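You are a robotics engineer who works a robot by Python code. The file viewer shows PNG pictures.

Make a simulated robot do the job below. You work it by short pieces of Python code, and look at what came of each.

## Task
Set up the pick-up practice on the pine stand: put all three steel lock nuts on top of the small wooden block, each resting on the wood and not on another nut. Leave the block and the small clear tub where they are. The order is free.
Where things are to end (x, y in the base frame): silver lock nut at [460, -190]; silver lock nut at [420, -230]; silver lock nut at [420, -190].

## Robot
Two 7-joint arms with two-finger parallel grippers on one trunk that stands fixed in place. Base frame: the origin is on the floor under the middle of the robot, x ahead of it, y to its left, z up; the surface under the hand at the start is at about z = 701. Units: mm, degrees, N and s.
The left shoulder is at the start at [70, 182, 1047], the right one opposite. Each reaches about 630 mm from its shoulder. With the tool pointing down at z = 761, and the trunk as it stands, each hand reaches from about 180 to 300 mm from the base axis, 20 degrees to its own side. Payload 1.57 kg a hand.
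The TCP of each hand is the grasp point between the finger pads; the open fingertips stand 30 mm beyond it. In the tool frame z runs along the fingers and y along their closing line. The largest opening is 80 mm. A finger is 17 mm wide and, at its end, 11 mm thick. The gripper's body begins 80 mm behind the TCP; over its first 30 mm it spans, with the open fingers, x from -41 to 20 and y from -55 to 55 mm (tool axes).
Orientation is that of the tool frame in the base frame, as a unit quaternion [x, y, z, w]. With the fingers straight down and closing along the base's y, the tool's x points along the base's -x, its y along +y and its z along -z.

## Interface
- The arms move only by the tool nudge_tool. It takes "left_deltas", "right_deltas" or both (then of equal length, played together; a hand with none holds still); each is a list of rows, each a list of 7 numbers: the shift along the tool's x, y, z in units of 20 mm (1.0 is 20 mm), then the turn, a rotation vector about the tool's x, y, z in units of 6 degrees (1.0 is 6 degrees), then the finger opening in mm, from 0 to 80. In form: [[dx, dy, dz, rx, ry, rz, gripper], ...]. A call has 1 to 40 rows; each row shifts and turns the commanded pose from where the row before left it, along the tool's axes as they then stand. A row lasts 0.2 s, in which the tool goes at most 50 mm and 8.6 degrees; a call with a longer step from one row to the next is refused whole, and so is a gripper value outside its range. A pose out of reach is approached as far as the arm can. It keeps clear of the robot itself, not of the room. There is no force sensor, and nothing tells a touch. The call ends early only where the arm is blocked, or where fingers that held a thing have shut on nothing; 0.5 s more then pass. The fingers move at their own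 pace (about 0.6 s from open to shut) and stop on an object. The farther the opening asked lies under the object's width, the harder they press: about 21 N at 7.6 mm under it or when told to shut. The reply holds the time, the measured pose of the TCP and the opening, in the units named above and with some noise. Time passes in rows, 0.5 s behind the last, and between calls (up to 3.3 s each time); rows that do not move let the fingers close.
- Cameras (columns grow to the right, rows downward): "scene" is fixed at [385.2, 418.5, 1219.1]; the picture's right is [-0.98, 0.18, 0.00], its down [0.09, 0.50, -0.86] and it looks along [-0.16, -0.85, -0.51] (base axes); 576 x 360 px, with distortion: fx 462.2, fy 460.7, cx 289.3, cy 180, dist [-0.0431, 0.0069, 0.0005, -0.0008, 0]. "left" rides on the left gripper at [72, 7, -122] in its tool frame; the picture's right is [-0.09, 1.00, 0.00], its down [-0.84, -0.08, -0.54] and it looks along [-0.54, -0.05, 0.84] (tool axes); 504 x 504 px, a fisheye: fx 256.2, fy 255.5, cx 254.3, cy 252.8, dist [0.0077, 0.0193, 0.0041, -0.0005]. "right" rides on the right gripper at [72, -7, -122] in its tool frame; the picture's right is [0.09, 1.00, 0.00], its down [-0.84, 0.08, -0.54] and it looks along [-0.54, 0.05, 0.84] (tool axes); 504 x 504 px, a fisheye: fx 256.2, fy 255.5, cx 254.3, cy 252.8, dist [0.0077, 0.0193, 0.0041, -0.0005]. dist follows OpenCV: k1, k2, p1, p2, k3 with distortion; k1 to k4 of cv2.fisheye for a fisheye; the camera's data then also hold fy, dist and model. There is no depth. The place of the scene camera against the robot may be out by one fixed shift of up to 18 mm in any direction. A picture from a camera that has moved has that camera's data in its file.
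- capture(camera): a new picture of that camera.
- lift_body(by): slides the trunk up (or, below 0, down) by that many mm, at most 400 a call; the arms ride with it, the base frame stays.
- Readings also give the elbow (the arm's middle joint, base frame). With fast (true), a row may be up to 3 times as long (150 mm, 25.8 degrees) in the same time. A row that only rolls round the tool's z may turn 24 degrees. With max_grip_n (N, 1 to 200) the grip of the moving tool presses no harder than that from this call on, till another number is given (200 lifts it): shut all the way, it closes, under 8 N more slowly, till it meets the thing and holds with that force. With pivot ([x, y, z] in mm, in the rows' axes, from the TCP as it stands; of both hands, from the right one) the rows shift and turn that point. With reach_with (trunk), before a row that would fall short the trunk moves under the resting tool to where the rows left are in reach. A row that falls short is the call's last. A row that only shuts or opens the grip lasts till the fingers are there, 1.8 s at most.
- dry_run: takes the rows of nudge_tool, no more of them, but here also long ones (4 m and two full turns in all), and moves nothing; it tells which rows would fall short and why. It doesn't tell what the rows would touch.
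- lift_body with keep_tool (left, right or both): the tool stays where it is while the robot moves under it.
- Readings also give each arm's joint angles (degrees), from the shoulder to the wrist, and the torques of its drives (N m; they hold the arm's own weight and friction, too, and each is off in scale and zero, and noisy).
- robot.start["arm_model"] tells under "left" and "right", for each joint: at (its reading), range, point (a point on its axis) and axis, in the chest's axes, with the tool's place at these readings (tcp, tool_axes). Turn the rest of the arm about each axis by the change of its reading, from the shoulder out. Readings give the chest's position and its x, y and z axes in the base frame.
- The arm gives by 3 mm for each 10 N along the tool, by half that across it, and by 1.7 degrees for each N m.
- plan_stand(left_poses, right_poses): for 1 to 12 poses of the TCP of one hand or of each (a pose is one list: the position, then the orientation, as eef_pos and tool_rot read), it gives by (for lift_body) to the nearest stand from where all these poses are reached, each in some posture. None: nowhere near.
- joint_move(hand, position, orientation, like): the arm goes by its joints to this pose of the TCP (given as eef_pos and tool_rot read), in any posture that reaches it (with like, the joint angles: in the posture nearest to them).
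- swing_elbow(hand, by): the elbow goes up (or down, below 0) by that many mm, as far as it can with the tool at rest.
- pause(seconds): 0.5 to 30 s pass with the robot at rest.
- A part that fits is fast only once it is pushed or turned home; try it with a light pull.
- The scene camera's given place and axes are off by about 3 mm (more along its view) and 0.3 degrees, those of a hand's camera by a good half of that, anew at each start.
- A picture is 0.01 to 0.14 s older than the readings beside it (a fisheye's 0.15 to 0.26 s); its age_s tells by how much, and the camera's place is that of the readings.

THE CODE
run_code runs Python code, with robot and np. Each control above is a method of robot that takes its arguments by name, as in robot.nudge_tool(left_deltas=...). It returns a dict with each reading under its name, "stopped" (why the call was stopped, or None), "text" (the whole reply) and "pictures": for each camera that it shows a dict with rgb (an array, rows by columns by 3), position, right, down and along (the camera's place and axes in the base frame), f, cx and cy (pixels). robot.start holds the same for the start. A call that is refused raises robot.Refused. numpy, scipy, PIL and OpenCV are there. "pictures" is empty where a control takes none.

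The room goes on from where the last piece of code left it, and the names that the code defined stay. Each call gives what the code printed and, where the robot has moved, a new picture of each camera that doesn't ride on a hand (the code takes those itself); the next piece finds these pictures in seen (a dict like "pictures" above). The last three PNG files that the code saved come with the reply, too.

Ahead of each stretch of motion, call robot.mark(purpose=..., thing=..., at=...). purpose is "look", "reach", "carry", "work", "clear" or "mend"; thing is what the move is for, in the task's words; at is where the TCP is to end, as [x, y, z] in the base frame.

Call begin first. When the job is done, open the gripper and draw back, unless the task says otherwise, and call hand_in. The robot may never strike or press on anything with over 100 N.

Request:
begin()

```text
The code runs in /workdir/runs/start0.
time: 0.0
left_eef_pos: [323.4, -60.2, 992.0]
left_tool_rot: [-0.001, 1.0, 0.001, 0.0]
left_gripper_width: 80.1
left_joint angles: [110.3, -10.3, -72.5, 63.5, -77.4, 110.6, -100.7]
left_joint torques: [5.24, 1.23, 2.51, -0.57, 0.0, 0.02, 0.02]
left_elbow: [265.0, 123.2, 1129.5]
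right_eef_pos: [261.6, -337.2, 956.5]
right_tool_rot: [0.001, 1.0, -0.001, 0.0]
right_gripper_width: 80.1
right_joint angles: [17.1, 119.5, -6.3, 112.3, 120.7, -90.4, 16.4]
right_joint torques: [2.47, 3.79, 2.82, -1.11, 0.08, -0.04, -0.04]
right_elbow: [59.4, -373.2, 1154.8]
trunk travel left (down, up): [-685.0, 255.0]
chest position: [0.2, -3.1, 1047.6]
chest axes: [[1.0, 0.0002, -0.002], [-0.0002, 1.0, 0.0021], [0.002, -0.0021, 1.0]]
at 0 s; pictures: scene
```

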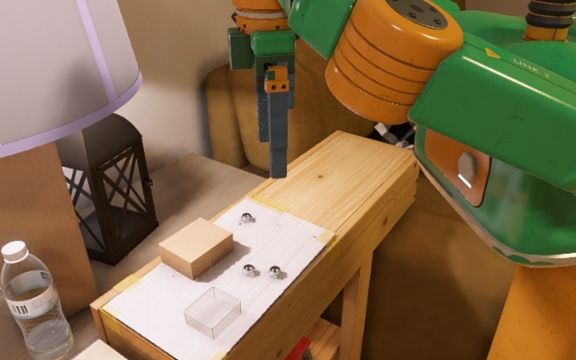

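```python
import json
from PIL import Image
print({k:v for k,v in robot.start.items() if k not in('pictures','text')})
P={}
for c in ['scene','left','right']:
    r=robot.capture(camera=c)
    p=r['pictures'][c]; P[c]=p
    print(c,{k:v for k,v in p.items() if k!='rgb'})
    im=Image.fromarray(p['rgb']); im.resize((im.width*2,im.height*2),Image.LANCZOS).save(c+'.png')
```

```text
{'stopped': None, 'time': 0.0, 'left_eef_pos': [323.4, -60.2, 992.0], 'left_tool_rot': [-0.001, 1.0, 0.001, 0.0], 'left_gripper_width': 80.1, 'left_joint angles': [110.3, -10.3, -72.5, 63.5, -77.4, 110.6, -100.7], 'left_joint torques': [5.24, 1.23, 2.51, -0.57, 0.0, 0.02, 0.02], 'left_elbow': [265.0, 123.2, 1129.5], 'right_eef_pos': [261.6, -337.2, 956.5], 'right_tool_rot': [0.001, 1.0, -0.001, 0.0], 'right_gripper_width': 80.1, 'right_joint angles': [17.1, 119.5, -6.3, 112.3, 120.7, -90.4, 16.4], 'right_joint torques': [2.47, 3.79, 2.82, -1.11, 0.08, -0.04, -0.04], 'right_elbow': [59.4, -373.2, 1154.8], 'trunk travel left (down, up)': [-685.0, 255.0], 'chest position': [0.2, -3.1, 1047.6], 'chest axes': [[1.0, 0.0002, -0.002], [-0.0002, 1.0, 0.0021], [0.002, -0.0021, 1.0]], 'arm_model': {'left': {'at': [110.28, -10.3, -72.46, 63.49, -77.38, 110.56, -100.69], 'range': [[-66.0, 170.0], [-23.0, 147.0], [-147.0, 147.0], [2.0, 144.0], [-164.0, 164.0], [-115.0, 115.0], [-172.0, 172.0]], 'point': [[67.9, 132.0, -0.3], [67.9, 184.2, -0.4], [128.4, 172.5, 22.0], [263.4, 124.3, 79.5], [295.8, 70.9, 107.0], [319.8, -55.1, 155.6], [319.9, -55.2, 100.6]], 'axis': [[0.0, -1.0, 0.0021], [-0.3484, 0.0019, 0.9373], [-0.9222, 0.178, -0.3432], [0.2817, -0.2983, -0.9119], [-0.1747, 0.9186, -0.3545], [0.9822, 0.1878, 0.0025], [-0.0031, 0.003, 1.0]], 'slides': [False, False, False, False, False, False, False], 'tcp':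 [320.4, -55.7, -54.4], 'tool_axes': [[-1.0, -0.0024, -0.0031], [-0.0023, 1.0, -0.003], [0.0031, -0.003, -1.0]]}, 'right': {'at': [17.11, 119.49, -6.25, 112.29, 120.68, -90.43, 16.37], 'range': [[-66.0, 170.0], [-23.0, 147.0], [-147.0, 147.0], [2.0, 144.0], [-164.0, 164.0], [-115.0, 115.0], [-172.0, 172.0]], 'point': [[67.9, -127.6, 0.2], [67.9, -179.9, 0.3], [58.4, -236.8, 31.2], [58.0, -370.9, 108.0], [125.2, -371.3, 120.1], [256.8, -332.8, 121.4], [256.9, -333.1, 66.4]], 'axis': [[0.0, -1.0, 0.0021], [-0.9551, -0.0006, -0.2961], [-0.1458, -0.8694, 0.4721], [-0.1522, 0.4912, 0.8577], [0.9598, 0.2806, 0.0096], [0.2805, -0.9598, 0.0045], [0.0033, -0.0037, -1.0]], 'slides': [False, False, False, False, False, False, False], 'tcp': [257.4, -333.6, -88.6], 'tool_axes': [[-1.0, 0.0013, -0.0033], [0.0014, 1.0, -0.0037], [0.0033, -0.0037, -1.0]]}}}
scene {'position': array([ 385.2,  418.5, 1219.1]), 'right': array([-0.9828,  0.1847,  0.    ]), 'down': array([ 0.0938,  0.4992, -0.8614]), 'along': array([-0.1591, -0.8466, -0.5079]), 'f': 462.2, 'cx': 289.3, 'cy': 180.0, 'fy': 460.7, 'dist': array([-0.0431,  0.0069,  0.0005, -0.0008,  0.    ]), 'model': 'radial', 'age_s': 0.04}
left {'position': array([ 253.7,  -51.7, 1113.7]), 'right': array([9.060e-02, 9.959e-01, 8.000e-04]), 'down': array([ 0.8371, -0.0766,  0.5417]), 'along': array([ 0.5396, -0.0484, -0.8406]), 'f': 256.2, 'cx': 254.3, 'cy': 252.8, 'fy': 255.5, 'dist': array([ 0.0077,  0.0193,  0.0041, -0.0005]), 'model': 'fisheye', 'age_s': 0.2}
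right {'position': array([ 188.5, -344.5, 1079.1]), 'right': array([-0.0908,  0.9959,  0.0012]), 'down': array([0.837 , 0.0756, 0.5421]), 'along': array([ 0.5397,  0.0502, -0.8403]), 'f': 256.2, 'cx': 254.3, 'cy': 252.8, 'fy': 255.5, 'dist': array([ 0.0077,  0.0193,  0.0041, -0.0005]), 'model': 'fisheye', 'age_s': 0.155}
at 0 s; pictures: scene.png, left.png, right.png
```

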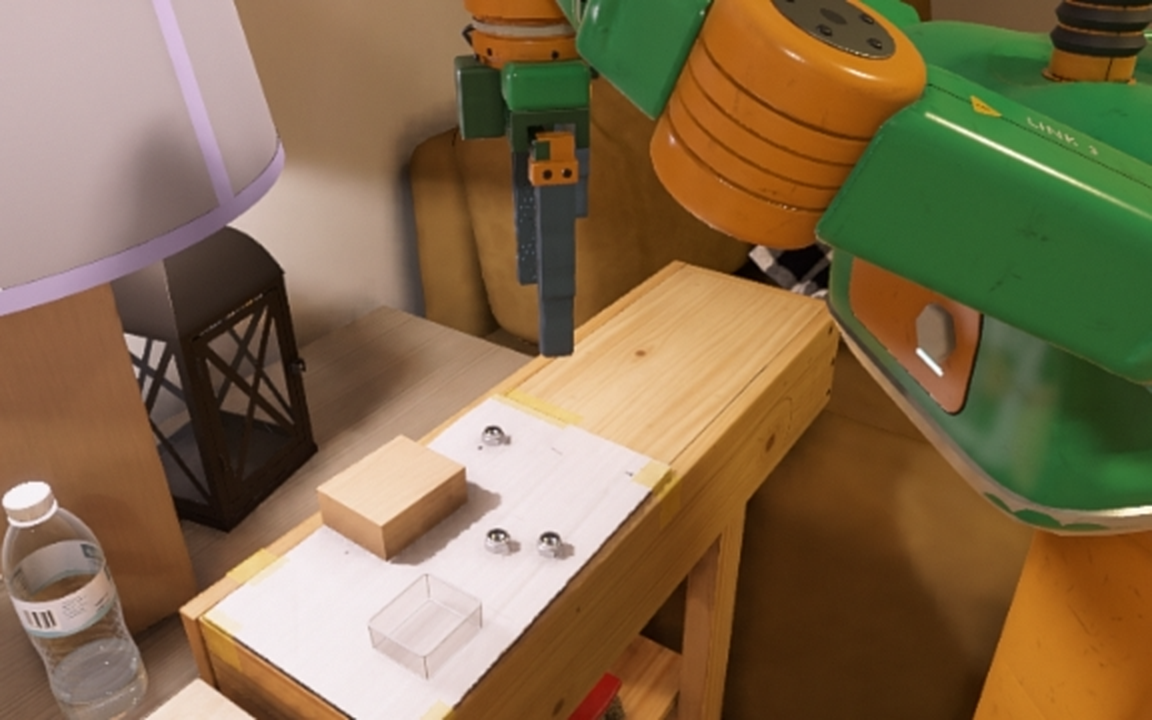

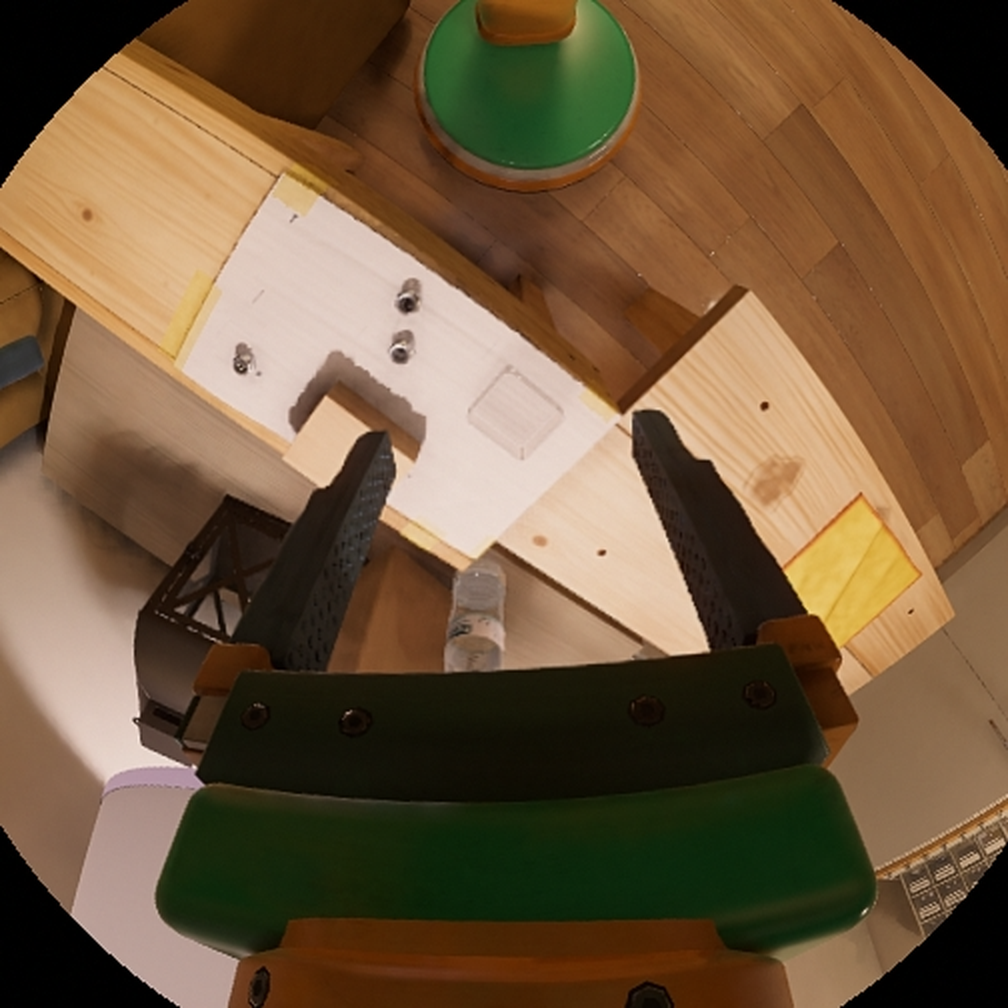

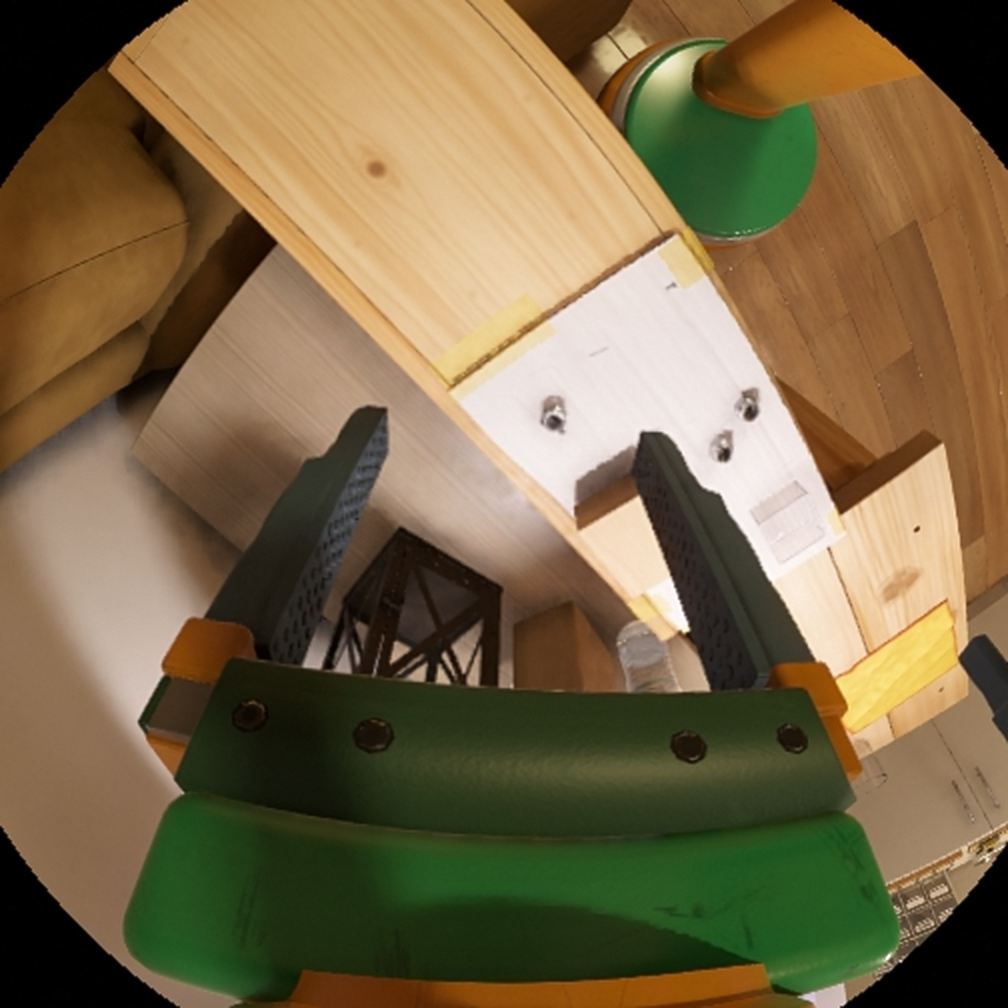

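```python
import cv2
from scipy.spatial.transform import Rotation as R
def K(p): return np.array([[p['f'],0,p['cx']],[0,p['fy'],p['cy']],[0,0,1.]])
def Rm(p):
    M=np.array([p['right'],p['down'],p['along']],float).T
    u,s,vt=np.linalg.svd(M); return u@vt
def ray(p,uv):
    uv=np.array(uv,float).reshape(1,1,2)
    if p['model']=='fisheye': n=cv2.fisheye.undistortPoints(uv,K(p),np.array(p['dist'],float))
    else: n=cv2.undistortPoints(uv,K(p),np.array(p['dist'],float))
    d=Rm(p)@np.array([*n.ravel(),1]); return np.array(p['position'],float),d/np.linalg.norm(d)
def onz(p,uv,z):
    o,d=ray(p,uv); return o+d*(z-o[2])/d[2]
def proj(p,X):
    X=np.atleast_2d(np.array(X,float)); c=(X-p['position'])@Rm(p)
    if p['model']=='fisheye': u,_=cv2.fisheye.projectPoints(c.reshape(-1,1,3),np.zeros(3),np.zeros(3),K(p),np.array(p['dist'],float))
    else: u,_=cv2.projectPoints(c.reshape(-1,1,3),np.zeros(3),np.zeros(3),K(p),np.array(p['dist'],float))
    return u.reshape(-1,2)
def tri(obs):
    A=np.zeros((3,3));b=np.zeros(3);rs=[]
    for p,uv in obs:
        o,d=ray(p,uv);M=np.eye(3)-np.outer(d,d);A+=M;b+=M@o;rs.append((o,M))
    X=np.linalg.solve(A,b);return X.round(1),[round(float(np.linalg.norm(M@(X-o))),1) for o,M in rs]
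from PIL import ImageDraw
def crop(p,x0,y0,x1,y1,s,name,grid=10,pts=None):
    im=Image.fromarray(p['rgb']).crop((x0,y0,x1,y1)).resize(((x1-x0)*s,(y1-y0)*s),Image.BICUBIC)
    d=ImageDraw.Draw(im)
    for x in range(-(-x0//grid)*grid,x1,grid):
        X=(x-x0+.5)*s; d.line([X,0,X,8],fill=(255,0,0)); d.text((X+2,8),str(x),fill=(255,0,0))
    for y in range(-(-y0//grid)*grid,y1,grid):
        Y=(y-y0+.5)*s; d.line([0,Y,8,Y],fill=(255,0,0)); d.text((10,Y-4),str(y),fill=(255,0,0))
    if pts is not None:
        for u,v in pts:
            X=(u-x0+.5)*s;Y=(v-y0+.5)*s; d.ellipse([X-2,Y-2,X+2,Y+2],fill=(0,255,0))
    im.save(name)
crop(P['scene'],145,195,305,295,7,'a.png')
crop(P['left'],105,125,225,255,8,'b.png')
crop(P['right'],260,180,400,310,7,'c.png')
```

```text
at 0 s; pictures: a.png, b.png, c.png
```

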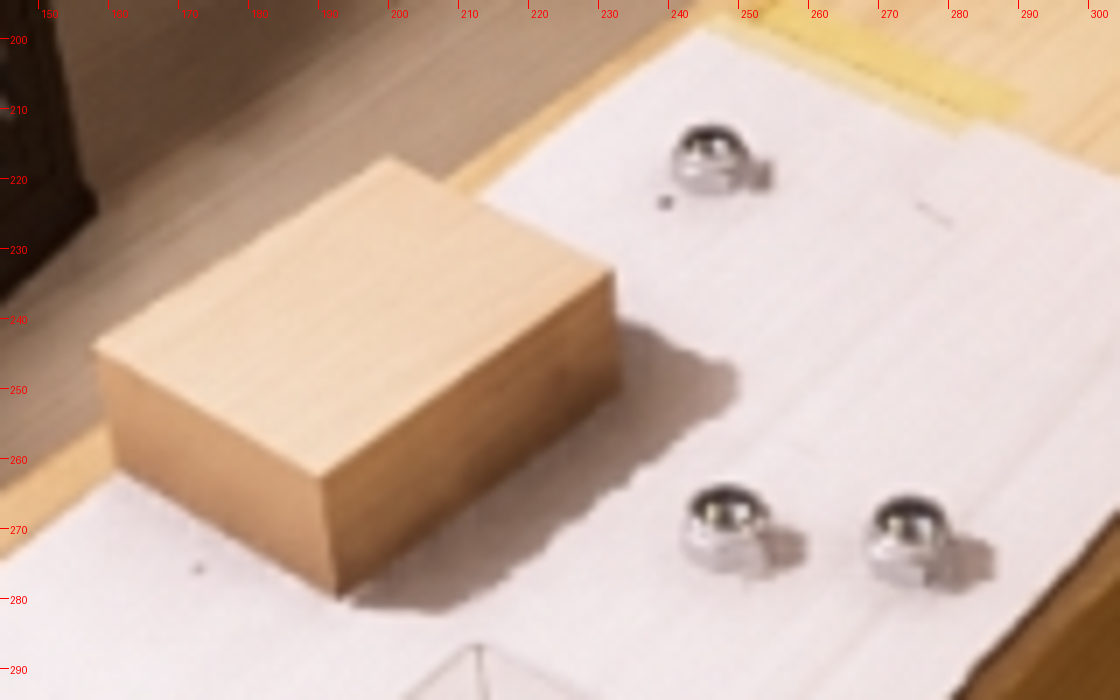

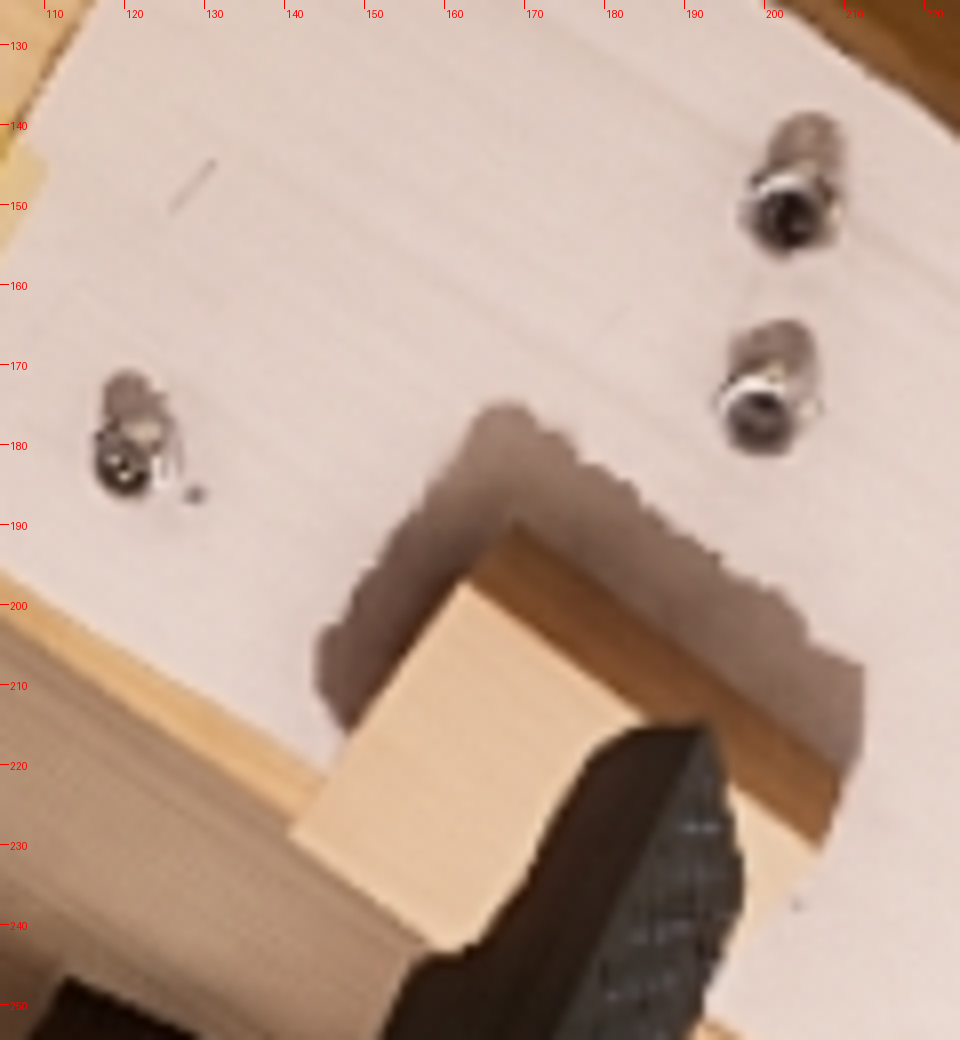

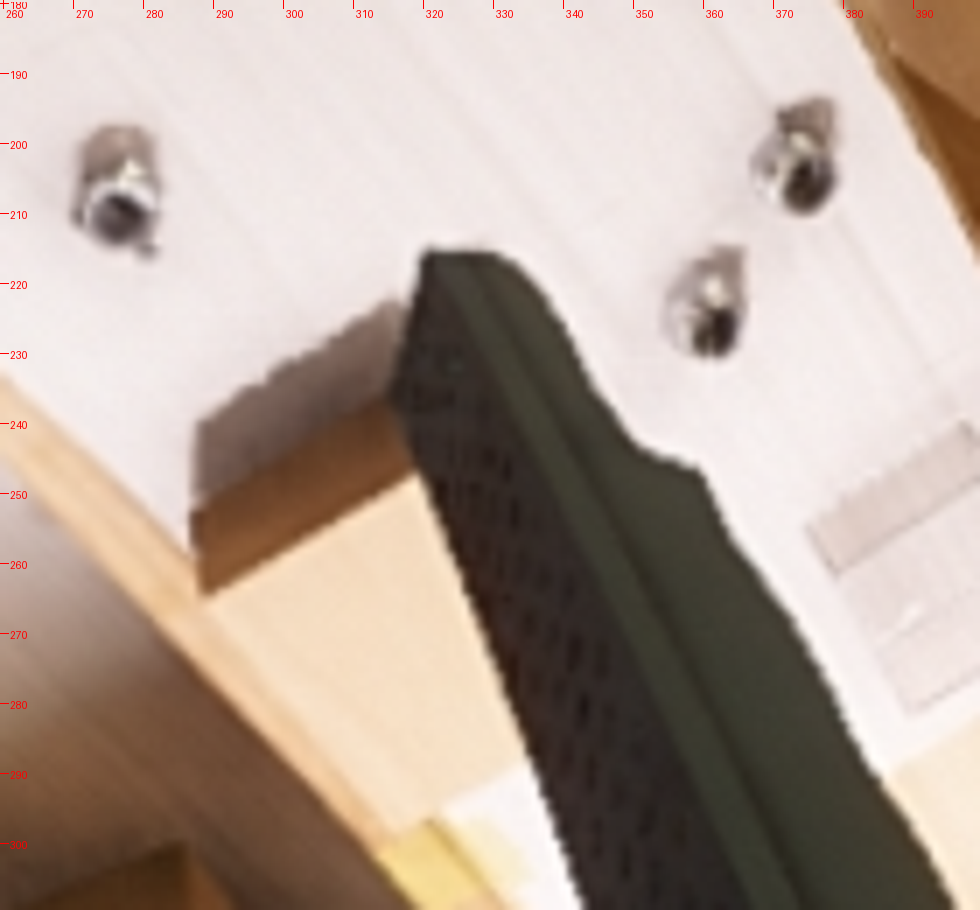

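```python
S,L,Rr=P['scene'],P['left'],P['right']
feat={'nutA_top':((246,214.6),(119.7,183),(276.6,210.4)),
'nutB_top':((248.3,267),(199.3,177),(361.5,226.6)),
'nutC_top':((274.6,268.6),(203,151.8),(374.6,205.8)),
'dot':((239.6,223.4),(128.8,186.3),(280.6,215.3)),
'blk_far':((200,216.6),(140.6,228.6),(288.3,265.2)),
'blk_r':((232.2,233),(162.7,197),None),
'blk_near':((190.3,262.7),(207,231),None),
'blk_left':((157.5,244.2),None,None),
'blk_r_bot':((233.3,250.5),(168.8,189.5),None),
'blk_near_bot':((192.7,280.3),(210,221.3),None),
'knot':((320,176.2),(43.2,107),(188,84)),
}
for k,(s,l,r) in feat.items():
    print(k)
    if l and r: print('  LR',tri([(L,l),(Rr,r)]))
    if l: print('  SL',tri([(S,s),(L,l)]))
    if r: print('  SR',tri([(S,s),(Rr,r)]))
    print('  S701',onz(S,s,701).round(1),'S736',onz(S,s,736).round(1))
```

```text
nutA_top
  LR (array([ 343.2, -295.5,  713.5]), [1.0, 1.0])
  SL (array([ 336.7, -280.7,  736.2]), [2.5, 2.5])
  SR (array([ 335.2, -296.4,  724.9]), [2.0, 2.0])
  S701 [ 331.  -329.2  701. ] S736 [ 334.6 -278.7  736. ]
nutB_top
  LR (array([ 354.4, -148.9,  716.8]), [1.4, 1.4])
  SL (array([ 348.9, -144.6,  729.8]), [3.7, 3.7])
  SR (array([ 347.5, -151.7,  722.8]), [2.6, 2.6])
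  S701 [ 343.4 -175.1  701. ] S736 [ 346.3 -135.   736. ]
nutC_top
  LR (array([ 314.3, -136.4,  716.6]), [1.3, 1.3])
  SL (array([ 309.4, -132.2,  730.6]), [4.2, 4.2])
  SR (array([ 307.4, -139.5,  723.3]), [3.2, 3.2])
  S701 [ 300.8 -163.1  701. ] S736 [ 306.5 -123.8  736. ]
dot
  LR (array([ 355.7, -286.2,  701.5]), [0.6, 0.6])
  SL (array([ 349.2, -273.3,  722.9]), [1.8, 1.8])
  SR (array([ 348.4, -287.4,  712.6]), [1.7, 1.7])
  S701 [ 346.  -302.1  701. ] S736 [ 348.7 -253.5  736. ]
blk_far
  LR (array([ 425.6, -266.5,  739.6]), [0.1, 0.1])
  SL (array([ 416.3, -255.3,  758.5]), [0.5, 0.5])
  SR (array([ 417.4, -268.6,  749.7]), [1.0, 1.0])
  S701 [ 419.8 -338.8  701. ] S736 [ 417.5 -287.7  736. ]
blk_r
  SL (array([ 366.5, -201.3,  757.1]), [2.1, 2.1])
  S701 [ 362.3 -274.4  701. ] S736 [ 363.9 -227.6  736. ]
blk_near
  SL (array([ 435.1, -143.8,  752.4]), [1.7, 1.7])
  S701 [ 439.  -203.9  701. ] S736 [ 435.4 -161.9  736. ]
blk_left
  S701 [ 496.7 -265.6  701. ] S736 [ 489.2 -219.3  736. ]
blk_r_bot
  SL (array([ 367.2, -203.6,  718.3]), [2.3, 2.3])
  S701 [ 364.5 -223.2  701. ] S736 [ 365.9 -179.8  736. ]
blk_near_bot
  SL (array([ 435.5, -144.5,  715.6]), [1.7, 1.7])
  S701 [ 435.4 -159.3  701. ] S736 [ 432.  -120.3  736. ]
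knot
  LR (array([ 161.9, -442.8,  687.8]), [2.1, 2.1])
  SL (array([ 168.7, -403.8,  729. ]), [4.2, 4.2])
  SR (array([ 158.6, -436.4,  708.9]), [2.9, 2.9])
  S701 [ 152.2 -448.9  701. ] S736 [ 168.  -390.3  736. ]
at 0 s; pictures: none, as the robot has not moved
```

```python
from scipy.optimize import least_squares
def shifted(p,x):
    q=dict(p); q['position']=np.array(p['position'])+x[:3]
    M=R.from_rotvec(np.radians(x[3:6])).as_matrix()@Rm(p)
    q['right'],q['down'],q['along']=M.T; return q
names=[k for k in feat if feat[k][1] is not None]
X0=np.array([tri([(S,feat[k][0]),(L,feat[k][1])])[0] for k in names])
def res(x):
    cs=[shifted(S,x[:6]),shifted(L,x[6:12]),shifted(Rr,x[12:18])]
    X=x[18:].reshape(-1,3); r=[]
    for k,Xk in zip(names,X):
        for c,uv in zip(cs,feat[k]):
            if uv: r+=list((proj(c,Xk)[0]-uv)/0.6)
    r+=list(x[:3]/10)+list(x[3:6]/.3)+list(x[6:9]/2)+list(x[9:12]/.25)+list(x[12:15]/2)+list(x[15:18]/.25)
    d=dict(zip(names,X))
    for k in['dot','blk_r_bot','blk_near_bot','knot']: r.append((d[k][2]-701)/1)
    r+=[(d['blk_far'][2]-d['blk_r'][2])/.3,(d['blk_near'][2]-d['blk_r'][2])/.3,(d['nutA_top'][2]-d['nutB_top'][2])/.5,(d['nutC_top'][2]-d['nutB_top'][2])/.5]
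    return np.array(r)
s=least_squares(res,np.r_[np.zeros(18),X0.ravel()])
print(s.cost,s.x[:18].round(2).reshape(3,6))
D=dict(zip(names,s.x[18:].reshape(-1,3)))
for k in D: print(k,D[k].round(1))
sx=s.x[:6].copy(); S2=shifted(S,sx)
zt=D['blk_r'][2]
C=np.array([onz(S2,feat[k][0],zt) for k in['blk_far','blk_r','blk_near','blk_left']]);print(C.round(1),C.mean(0),np.linalg.norm(C-np.roll(C,1,0),axis=1))
for uv in [(213,287),(241,301),(213,328),(184,313)]: print('tub',onz(S2,uv,725).round())
print('nut w',np.linalg.norm(onz(S2,(242,271),708)-onz(S2,(254.6,271),708)))
```

```text
8.5920653896373 [[ 9.33 -1.79 -7.93  0.07  0.1  -0.04]
 [-1.27  0.62  2.41 -0.23  0.2   0.07]
 [ 0.9  -0.55 -2.59 -0.06 -0.04 -0.07]]
nutA_top [ 341.5 -297.2  715.5]
nutB_top [ 353.7 -150.7  715.5]
nutC_top [ 313.3 -138.4  715.6]
dot [ 354.7 -288.4  701.9]
blk_far [ 424.5 -268.6  740.2]
blk_r [ 372.5 -211.5  740.2]
blk_near [ 442.  -148.5  740.2]
blk_r_bot [ 372.8 -213.4  701. ]
blk_near_bot [ 442.5 -150.3  701.1]
knot [ 162.5 -438.9  700.1]
[[ 424.7 -270.   740.2]
 [ 372.6 -211.7  740.2]
 [ 442.2 -147.7  740.2]
 [ 494.5 -203.5  740.2]] [ 433.46554492 -208.18435513  740.20804605] [96.41719764 78.17788316 94.57793231 76.48628378]
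tub [ 411. -104.  725.]
tub [373. -68. 725.]
tub [414. -25. 725.]
tub [453. -59. 725.]
nut w 20.23224220385563
at 0 s; pictures: none, as the robot has not moved
```

```python
L2=shifted(L,s.x[6:12]);R2=shifted(Rr,s.x[12:18])
sp=np.array([(0,314),(100,288),(200,243),(260,200),(283,165)])/2
lp=np.array([(106,781),(130,771),(165,767),(198,768)])/2
def rr(x):
    r=[]
    for c,pts in((S2,sp),(L2,lp)):
        for uv in pts: r.append(np.linalg.norm(onz(c,uv,x[2])[:2]-x[:2])-x[3])
    return r
for z0 in (950,1000,1050):
    q=least_squares(rr,[680,-230,z0,150]);print(q.x.round(),q.cost)
def quat(yaw,tilt=0):
    return (R.from_euler('z',yaw,degrees=True)*R.from_euler('y',-tilt,degrees=True)*R.from_quat([0,1,0,0])).as_quat()
for yaw in (0,-30,30,-45,45):
    poses=[[*p,*quat(yaw)] for p in [(341,-297,733),(354,-151,733),(313,-138,733),(460,-190,772),(420,-230,772),(420,-190,772),(460,-190,810),(313,-138,810)]]
    print(yaw,robot.plan_stand(right_poses=poses)['text'])
```

```text
[ 708. -218. 1005.  228.] 14.43242906665949
[ 708. -218. 1005.  228.] 14.432429066658942
[ 708. -218. 1005.  228.] 14.43242906665873
0 by: None
-30 by: None
30 by: None
-45 by: None
45 by: None
at 0 s; pictures: scene
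```

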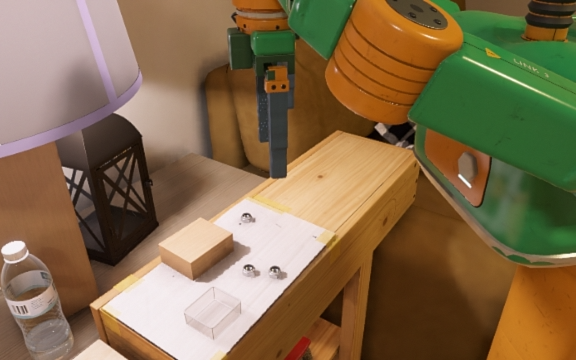

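```python
for p in [(341,-297,733),(354,-151,733),(313,-138,733),(460,-190,772),(420,-230,772),(420,-190,772),(460,-190,810),(313,-138,810)]:
    print(p,[(t,robot.plan_stand(right_poses=[[*p,*quat(0,t)]])['text']) for t in (0,10,20,30)])
print(R.from_quat(quat(0,20)).as_matrix().round(2))
crop(L,0,250,270,504,4,'a.png',20)
crop(Rr,130,230,400,400,4,'b.png',20)
crop(S,0,0,200,360,3,'c.png',20)
```

```text
(341, -297, 733) [(0, 'by: 0.0'), (10, 'by: 0.0'), (20, 'by: 0.0'), (30, 'by: 0.0')]
(354, -151, 733) [(0, 'by: 0.0'), (10, 'by: 0.0'), (20, 'by: 0.0'), (30, 'by: 0.0')]
(313, -138, 733) [(0, 'by: 0.0'), (10, 'by: 0.0'), (20, 'by: 0.0'), (30, 'by: 0.0')]
(460, -190, 772) [(0, 'by: -100.0'), (10, 'by: -100.0'), (20, 'by: 0.0'), (30, 'by: 0.0')]
(420, -230, 772) [(0, 'by: -100.0'), (10, 'by: 0.0'), (20, 'by: 0.0'), (30, 'by: 0.0')]
(420, -190, 772) [(0, 'by: -100.0'), (10, 'by: 0.0'), (20, 'by: 0.0'), (30, 'by: 0.0')]
(460, -190, 810) [(0, 'by: 0.0'), (10, 'by: 0.0'), (20, 'by: 0.0'), (30, 'by: 0.0')]
(313, -138, 810) [(0, 'by: 100.0'), (10, 'by: 0.0'), (20, 'by: 0.0'), (30, 'by: 100.0')]
[[-0.94  0.    0.34]
 [ 0.    1.    0.  ]
 [-0.34  0.   -0.94]]
at 0 s; pictures: scene, a.png, b.png, c.png
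```

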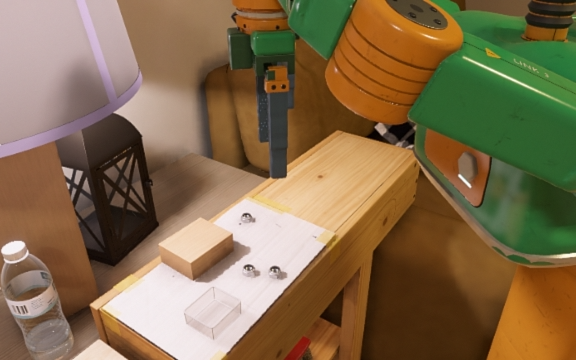

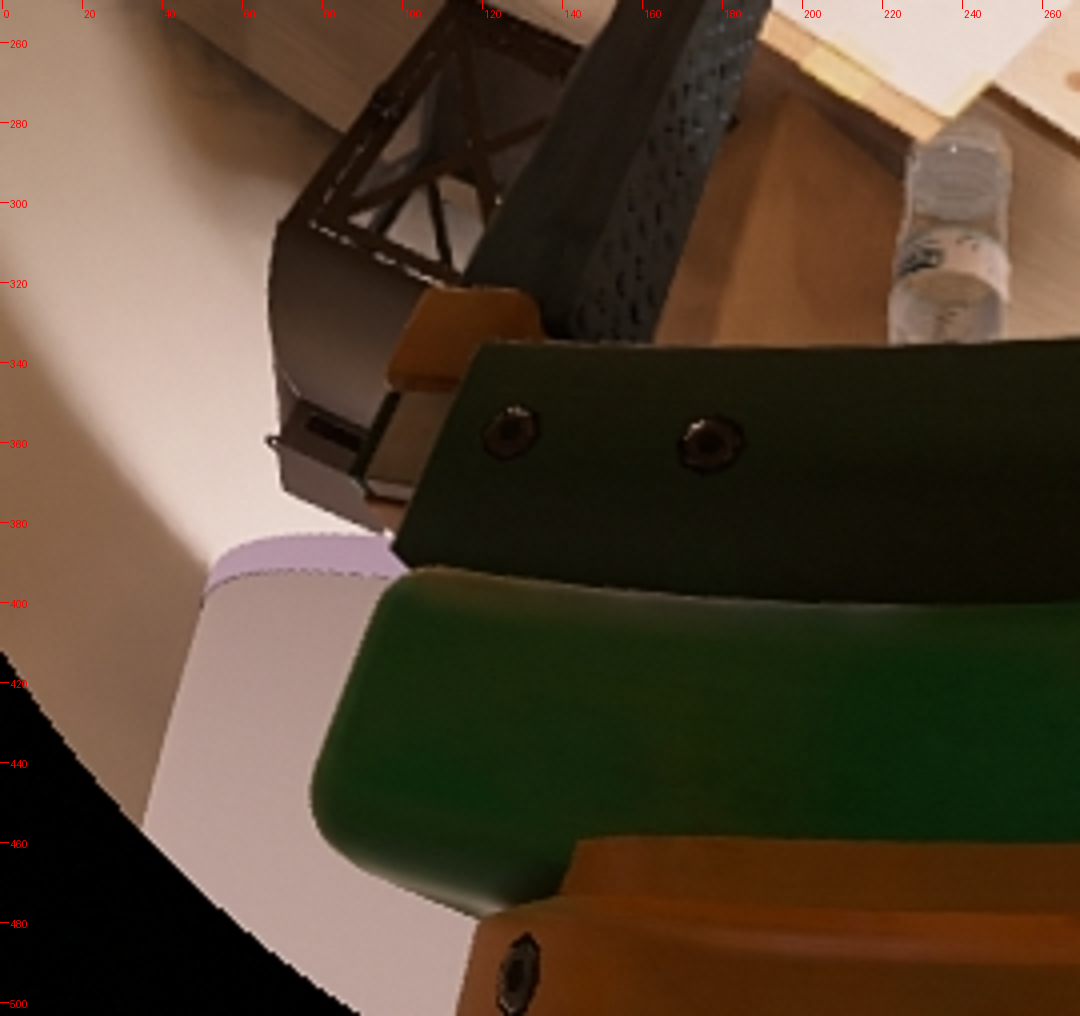

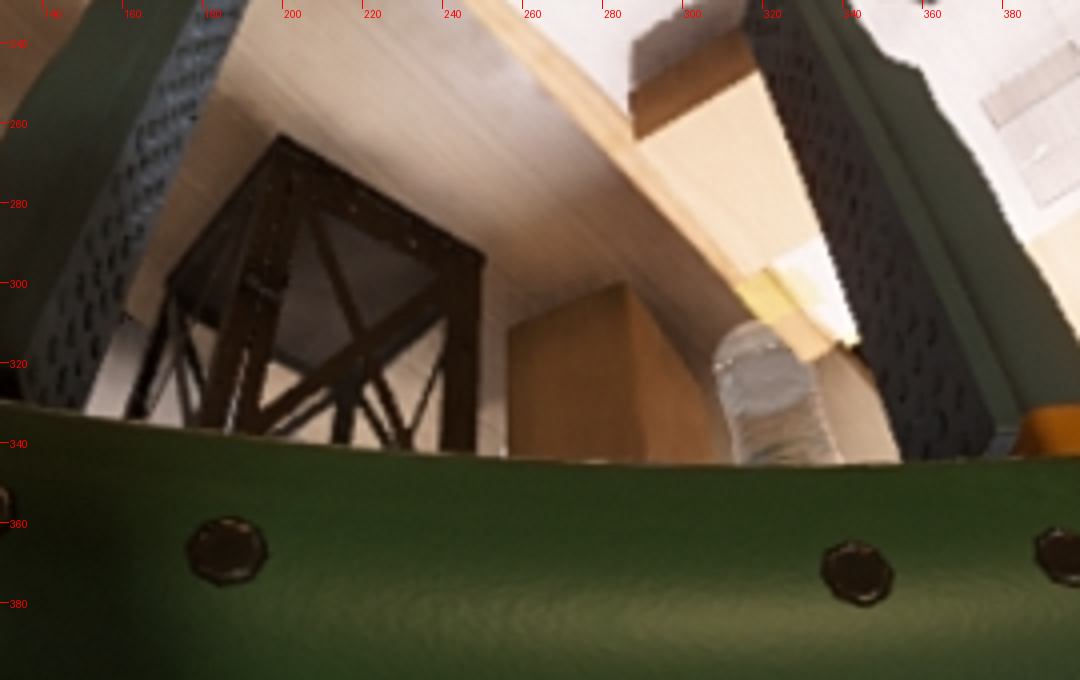

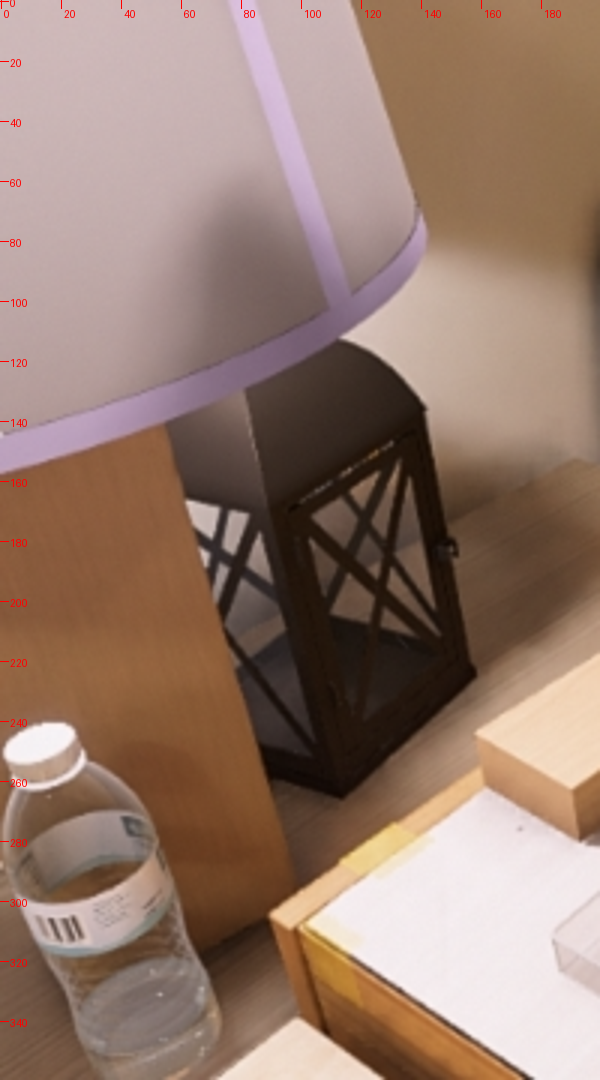

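```python
print('column corner',tri([(R2,(286,300)),(S2,(98,297))]),tri([(R2,(286,300)),(L2,(196,272))]))
print('lantern',tri([(R2,(250.5,293.5)),(S2,(113,265))]),tri([(R2,(200,263)),(S2,(158,224))]))
def Q(yaw,tilt): return R.from_quat(quat(yaw,tilt))
def rows_from(p0,r0,poses):
    rows=[];p=np.array(p0,float);r=r0
    for pn,rn,g in poses:
        d=r.inv().apply(np.array(pn,float)-p)/20; w=np.degrees((r.inv()*rn).as_rotvec())/6
        rows.append([*map(float,d),*map(float,w),float(g)]);p=np.array(pn,float);r=rn
    return rows
TILT=20
def tcp_for(xy,zs,yaw,tilt=TILT,clear=1.5):
    # TCP so that the finger's lower corner is `clear` above surface zs, and its centre line crosses the nut axis at 7 mm height
    t=np.radians(tilt); z=zs+clear+8.5*np.sin(t)+30*np.cos(t)
    back=(z-(zs+7))*np.tan(t); a=np.radians(yaw)
    return np.array([xy[0]-back*np.cos(a),xy[1]-back*np.sin(a),z])
st=robot.start
p0=np.array(st['right_eef_pos']);r0=R.from_quat(st['right_tool_rot'])
up=lambda h:np.array([0,0,h])
def route(spec,tilt=TILT):
    ps=[]
    for n,yn,t,yt in spec:
        g=tcp_for(n,701,yn,tilt);pl=tcp_for(t,740,yt,tilt)
        ps+=[(g+up(50),Q(yn,tilt),40),(g,Q(yn,tilt),40),(g+up(60),Q(yn,tilt),20),(pl+up(25),Q(yt,tilt),20),(pl,Q(yt,tilt),20),(pl+up(30),Q(yt,tilt),32)]
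    return ps
A,B,Cc=D['nutA_top'][:2],D['nutB_top'][:2],D['nutC_top'][:2]
for tilt in (20,25):
  ps=route([(A,0,(420,-230),0),(B,0,(460,-190),0),(Cc,30,(420,-190),40)],tilt)
  r=robot.dry_run(right_deltas=rows_from(p0,r0,ps));print(r['text'])
```

```text
column corner (array([ 616. , -228.4,  618.4]), [0.6, 0.6]) (array([ 611.5, -229.1,  621.7]), [0.5, 0.5])
lantern (array([ 602.9, -316.9,  615.7]), [0.2, 0.2]) (array([ 522.9, -436.5,  617.5]), [0.5, 0.5])
every row is in reach
right hand would fall short: row 15 (row 15: joint 4 at its end (1 is at the shoulder); short by 11.0 mm and 0.0 degrees; another posture of the arm reaches the last pose; with reach_with the robot looks for a place from which the rows are in reach)
at 0 s; pictures: scene
```

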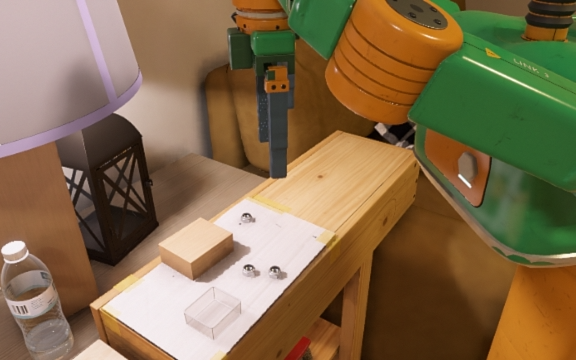

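```python
from scipy.spatial.transform import Slerp
from scipy.interpolate import BSpline
def curve(ctrl,n=400):
    ctrl=np.array(ctrl,float);k=min(2,len(ctrl)-1)
    t=np.r_[[0]*k,np.linspace(0,1,len(ctrl)-k+1),[1]*k]
    c=BSpline(t,ctrl,k)(np.linspace(0,1,n));sl=np.r_[0,np.cumsum(np.linalg.norm(np.diff(c,axis=0),axis=1))]
    return c,sl
def sm(u): u=np.clip(u,0,1); return u*u*(3-2*u)
def path(p0,r0,g0,ctrl,r1,g1,v=22,rw=(0,1),gw=(0,1),nmin=4):
    c,sl=curve([p0,*ctrl]);ang=np.degrees((r0.inv()*r1).magnitude())
    n=int(max(nmin,np.ceil(sl[-1]/v),np.ceil(ang/5/(rw[1]-rw[0]))))
    sp=Slerp([0,1],R.concatenate([r0,r1]));out=[]
    for i in range(1,n+1):
        u=i/n;d=sm(u)*sl[-1]
        p=np.array([np.interp(d,sl,c[:,j]) for j in range(3)])
        out.append((p,sp(float(sm((u-rw[0])/(rw[1]-rw[0])))),g0+(g1-g0)*float(np.clip((u-gw[0])/(gw[1]-gw[0]),0,1))))
    return out
def show(r):
    print(r['stopped'],r['time'],r['right_eef_pos'],r['right_tool_rot'],r['right_gripper_width'],r['right_joint angles'],r['right_elbow'],r['right_joint torques'],r['chest position'])
gA=tcp_for(A,701,0)
pr=path(p0,r0,80,[gA+[-8,0,110],gA+up(40)],Q(0,TILT),40,v=20,gw=(0,.8))
pl0=np.array(st['left_eef_pos']);rl0=R.from_quat(st['left_tool_rot'])
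pl=path(pl0,rl0,80,[[295,60,992]],rl0,80,nmin=len(pr))
rr_,rl_=rows_from(p0,r0,pr),rows_from(pl0,rl0,pl)
d=robot.dry_run(right_deltas=rr_,left_deltas=rl_)['text'];print(len(rr_),d)
if 'every row' in d:
    robot.mark(purpose='reach',thing='silver lock nut',at=[float(x) for x in gA.round()])
    r=robot.nudge_tool(right_deltas=rr_,left_deltas=rl_);show(r);print(r['left_eef_pos'],pr[-1][0])
    cmd=pr[-1]
    H1=robot.capture(camera='right')['pictures']['right']
    Image.fromarray(H1['rgb']).resize((1008,1008),Image.LANCZOS).save('a.png')
    u,v=proj(H1,[*A,708])[0].astype(int);crop(H1,u-35,v-35,u+35,v+35,14,'b.png',5,proj(H1,[[*A,715.5],[*A,701]]))
```

```text
11 every row is in reach
None 3.5 [331.4, -296.1, 773.9] [0.001, 0.985, 0.0, 0.174] 40.0 [-33.4, 99.6, 5.9, 125.8, 62.0, -48.8, 51.9] [108.5, -396.2, 1067.1] [2.97, 3.35, 3.13, 0.48, -0.15, 0.07, -0.02] [1.9, -0.4, 1048.6]
[294.3, 60.7, 991.4] [ 332.22809759 -297.16425815  773.59794984]
at 3 s; pictures: scene, a.png, b.png
```

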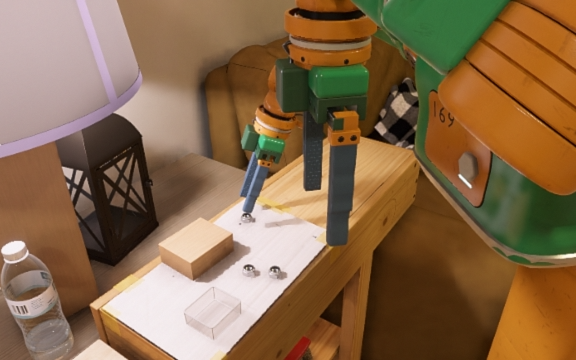

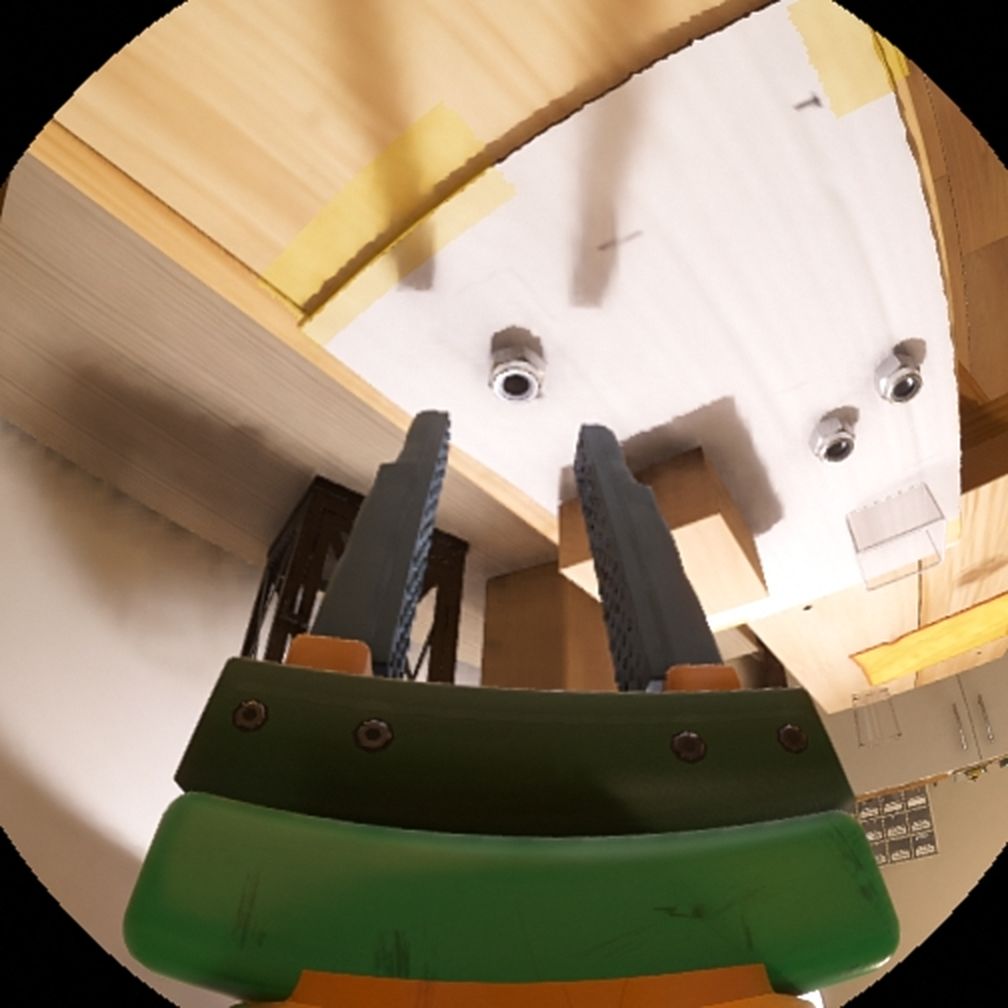

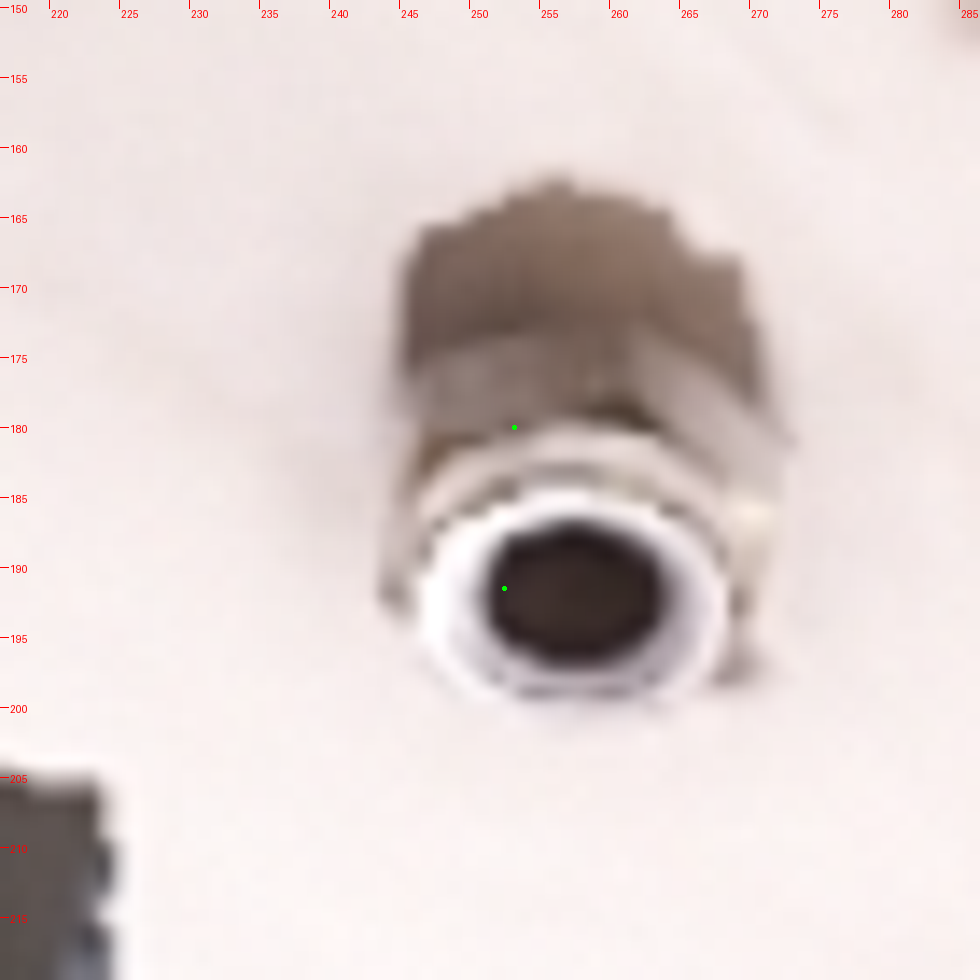

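```python
print(onz(H1,(257.5,192),715.5),tri([(H1,(257.5,192)),(L,(119.7,183)),(Rr,(276.6,210.4))]))
V=np.array([onz(H1,uv,701.5) for uv in[(246,175.5),(261.5,172),(273,181)]]);print(V.round(1))
c=V[0]+V[2]-V[1];print(c,[np.degrees(np.arctan2(*(v-c)[1::-1])).round() for v in V])
def tips(r,w):
    p=np.array(r['right_eef_pos']);q=R.from_quat(r['right_tool_rot'])
    return [p+q.apply([x,sg*y,30]) for sg in(-1,1) for x in(8.5,-8.5) for y in (w/2,w/2+11)]
crop(H1,195,180,325,260,8,'a.png',10,proj(H1,tips(r,40)))
crop(H1,395,160,475,240,12,'b.png',5,proj(H1,[[*B,715.5],[*B,701],[*Cc,715.5],[*Cc,701]]))
crop(H1,265,205,400,325,8,'c.png',10,proj(H1,[*C,*(C-[0,0,39])]))
```

```text
[ 341.56591757 -293.48635647  715.5       ] (array([ 342.8, -294.7,  714.3]), [1.3, 1.3, 1.2])
[[ 337.4 -303.   701.5]
 [ 332.8 -291.6  701.5]
 [ 340.4 -281.8  701.5]]
[ 344.9223699  -293.25676306  701.5       ] [np.float64(-128.0), np.float64(172.0), np.float64(112.0)]
at 3 s; pictures: a.png, b.png, c.png
```

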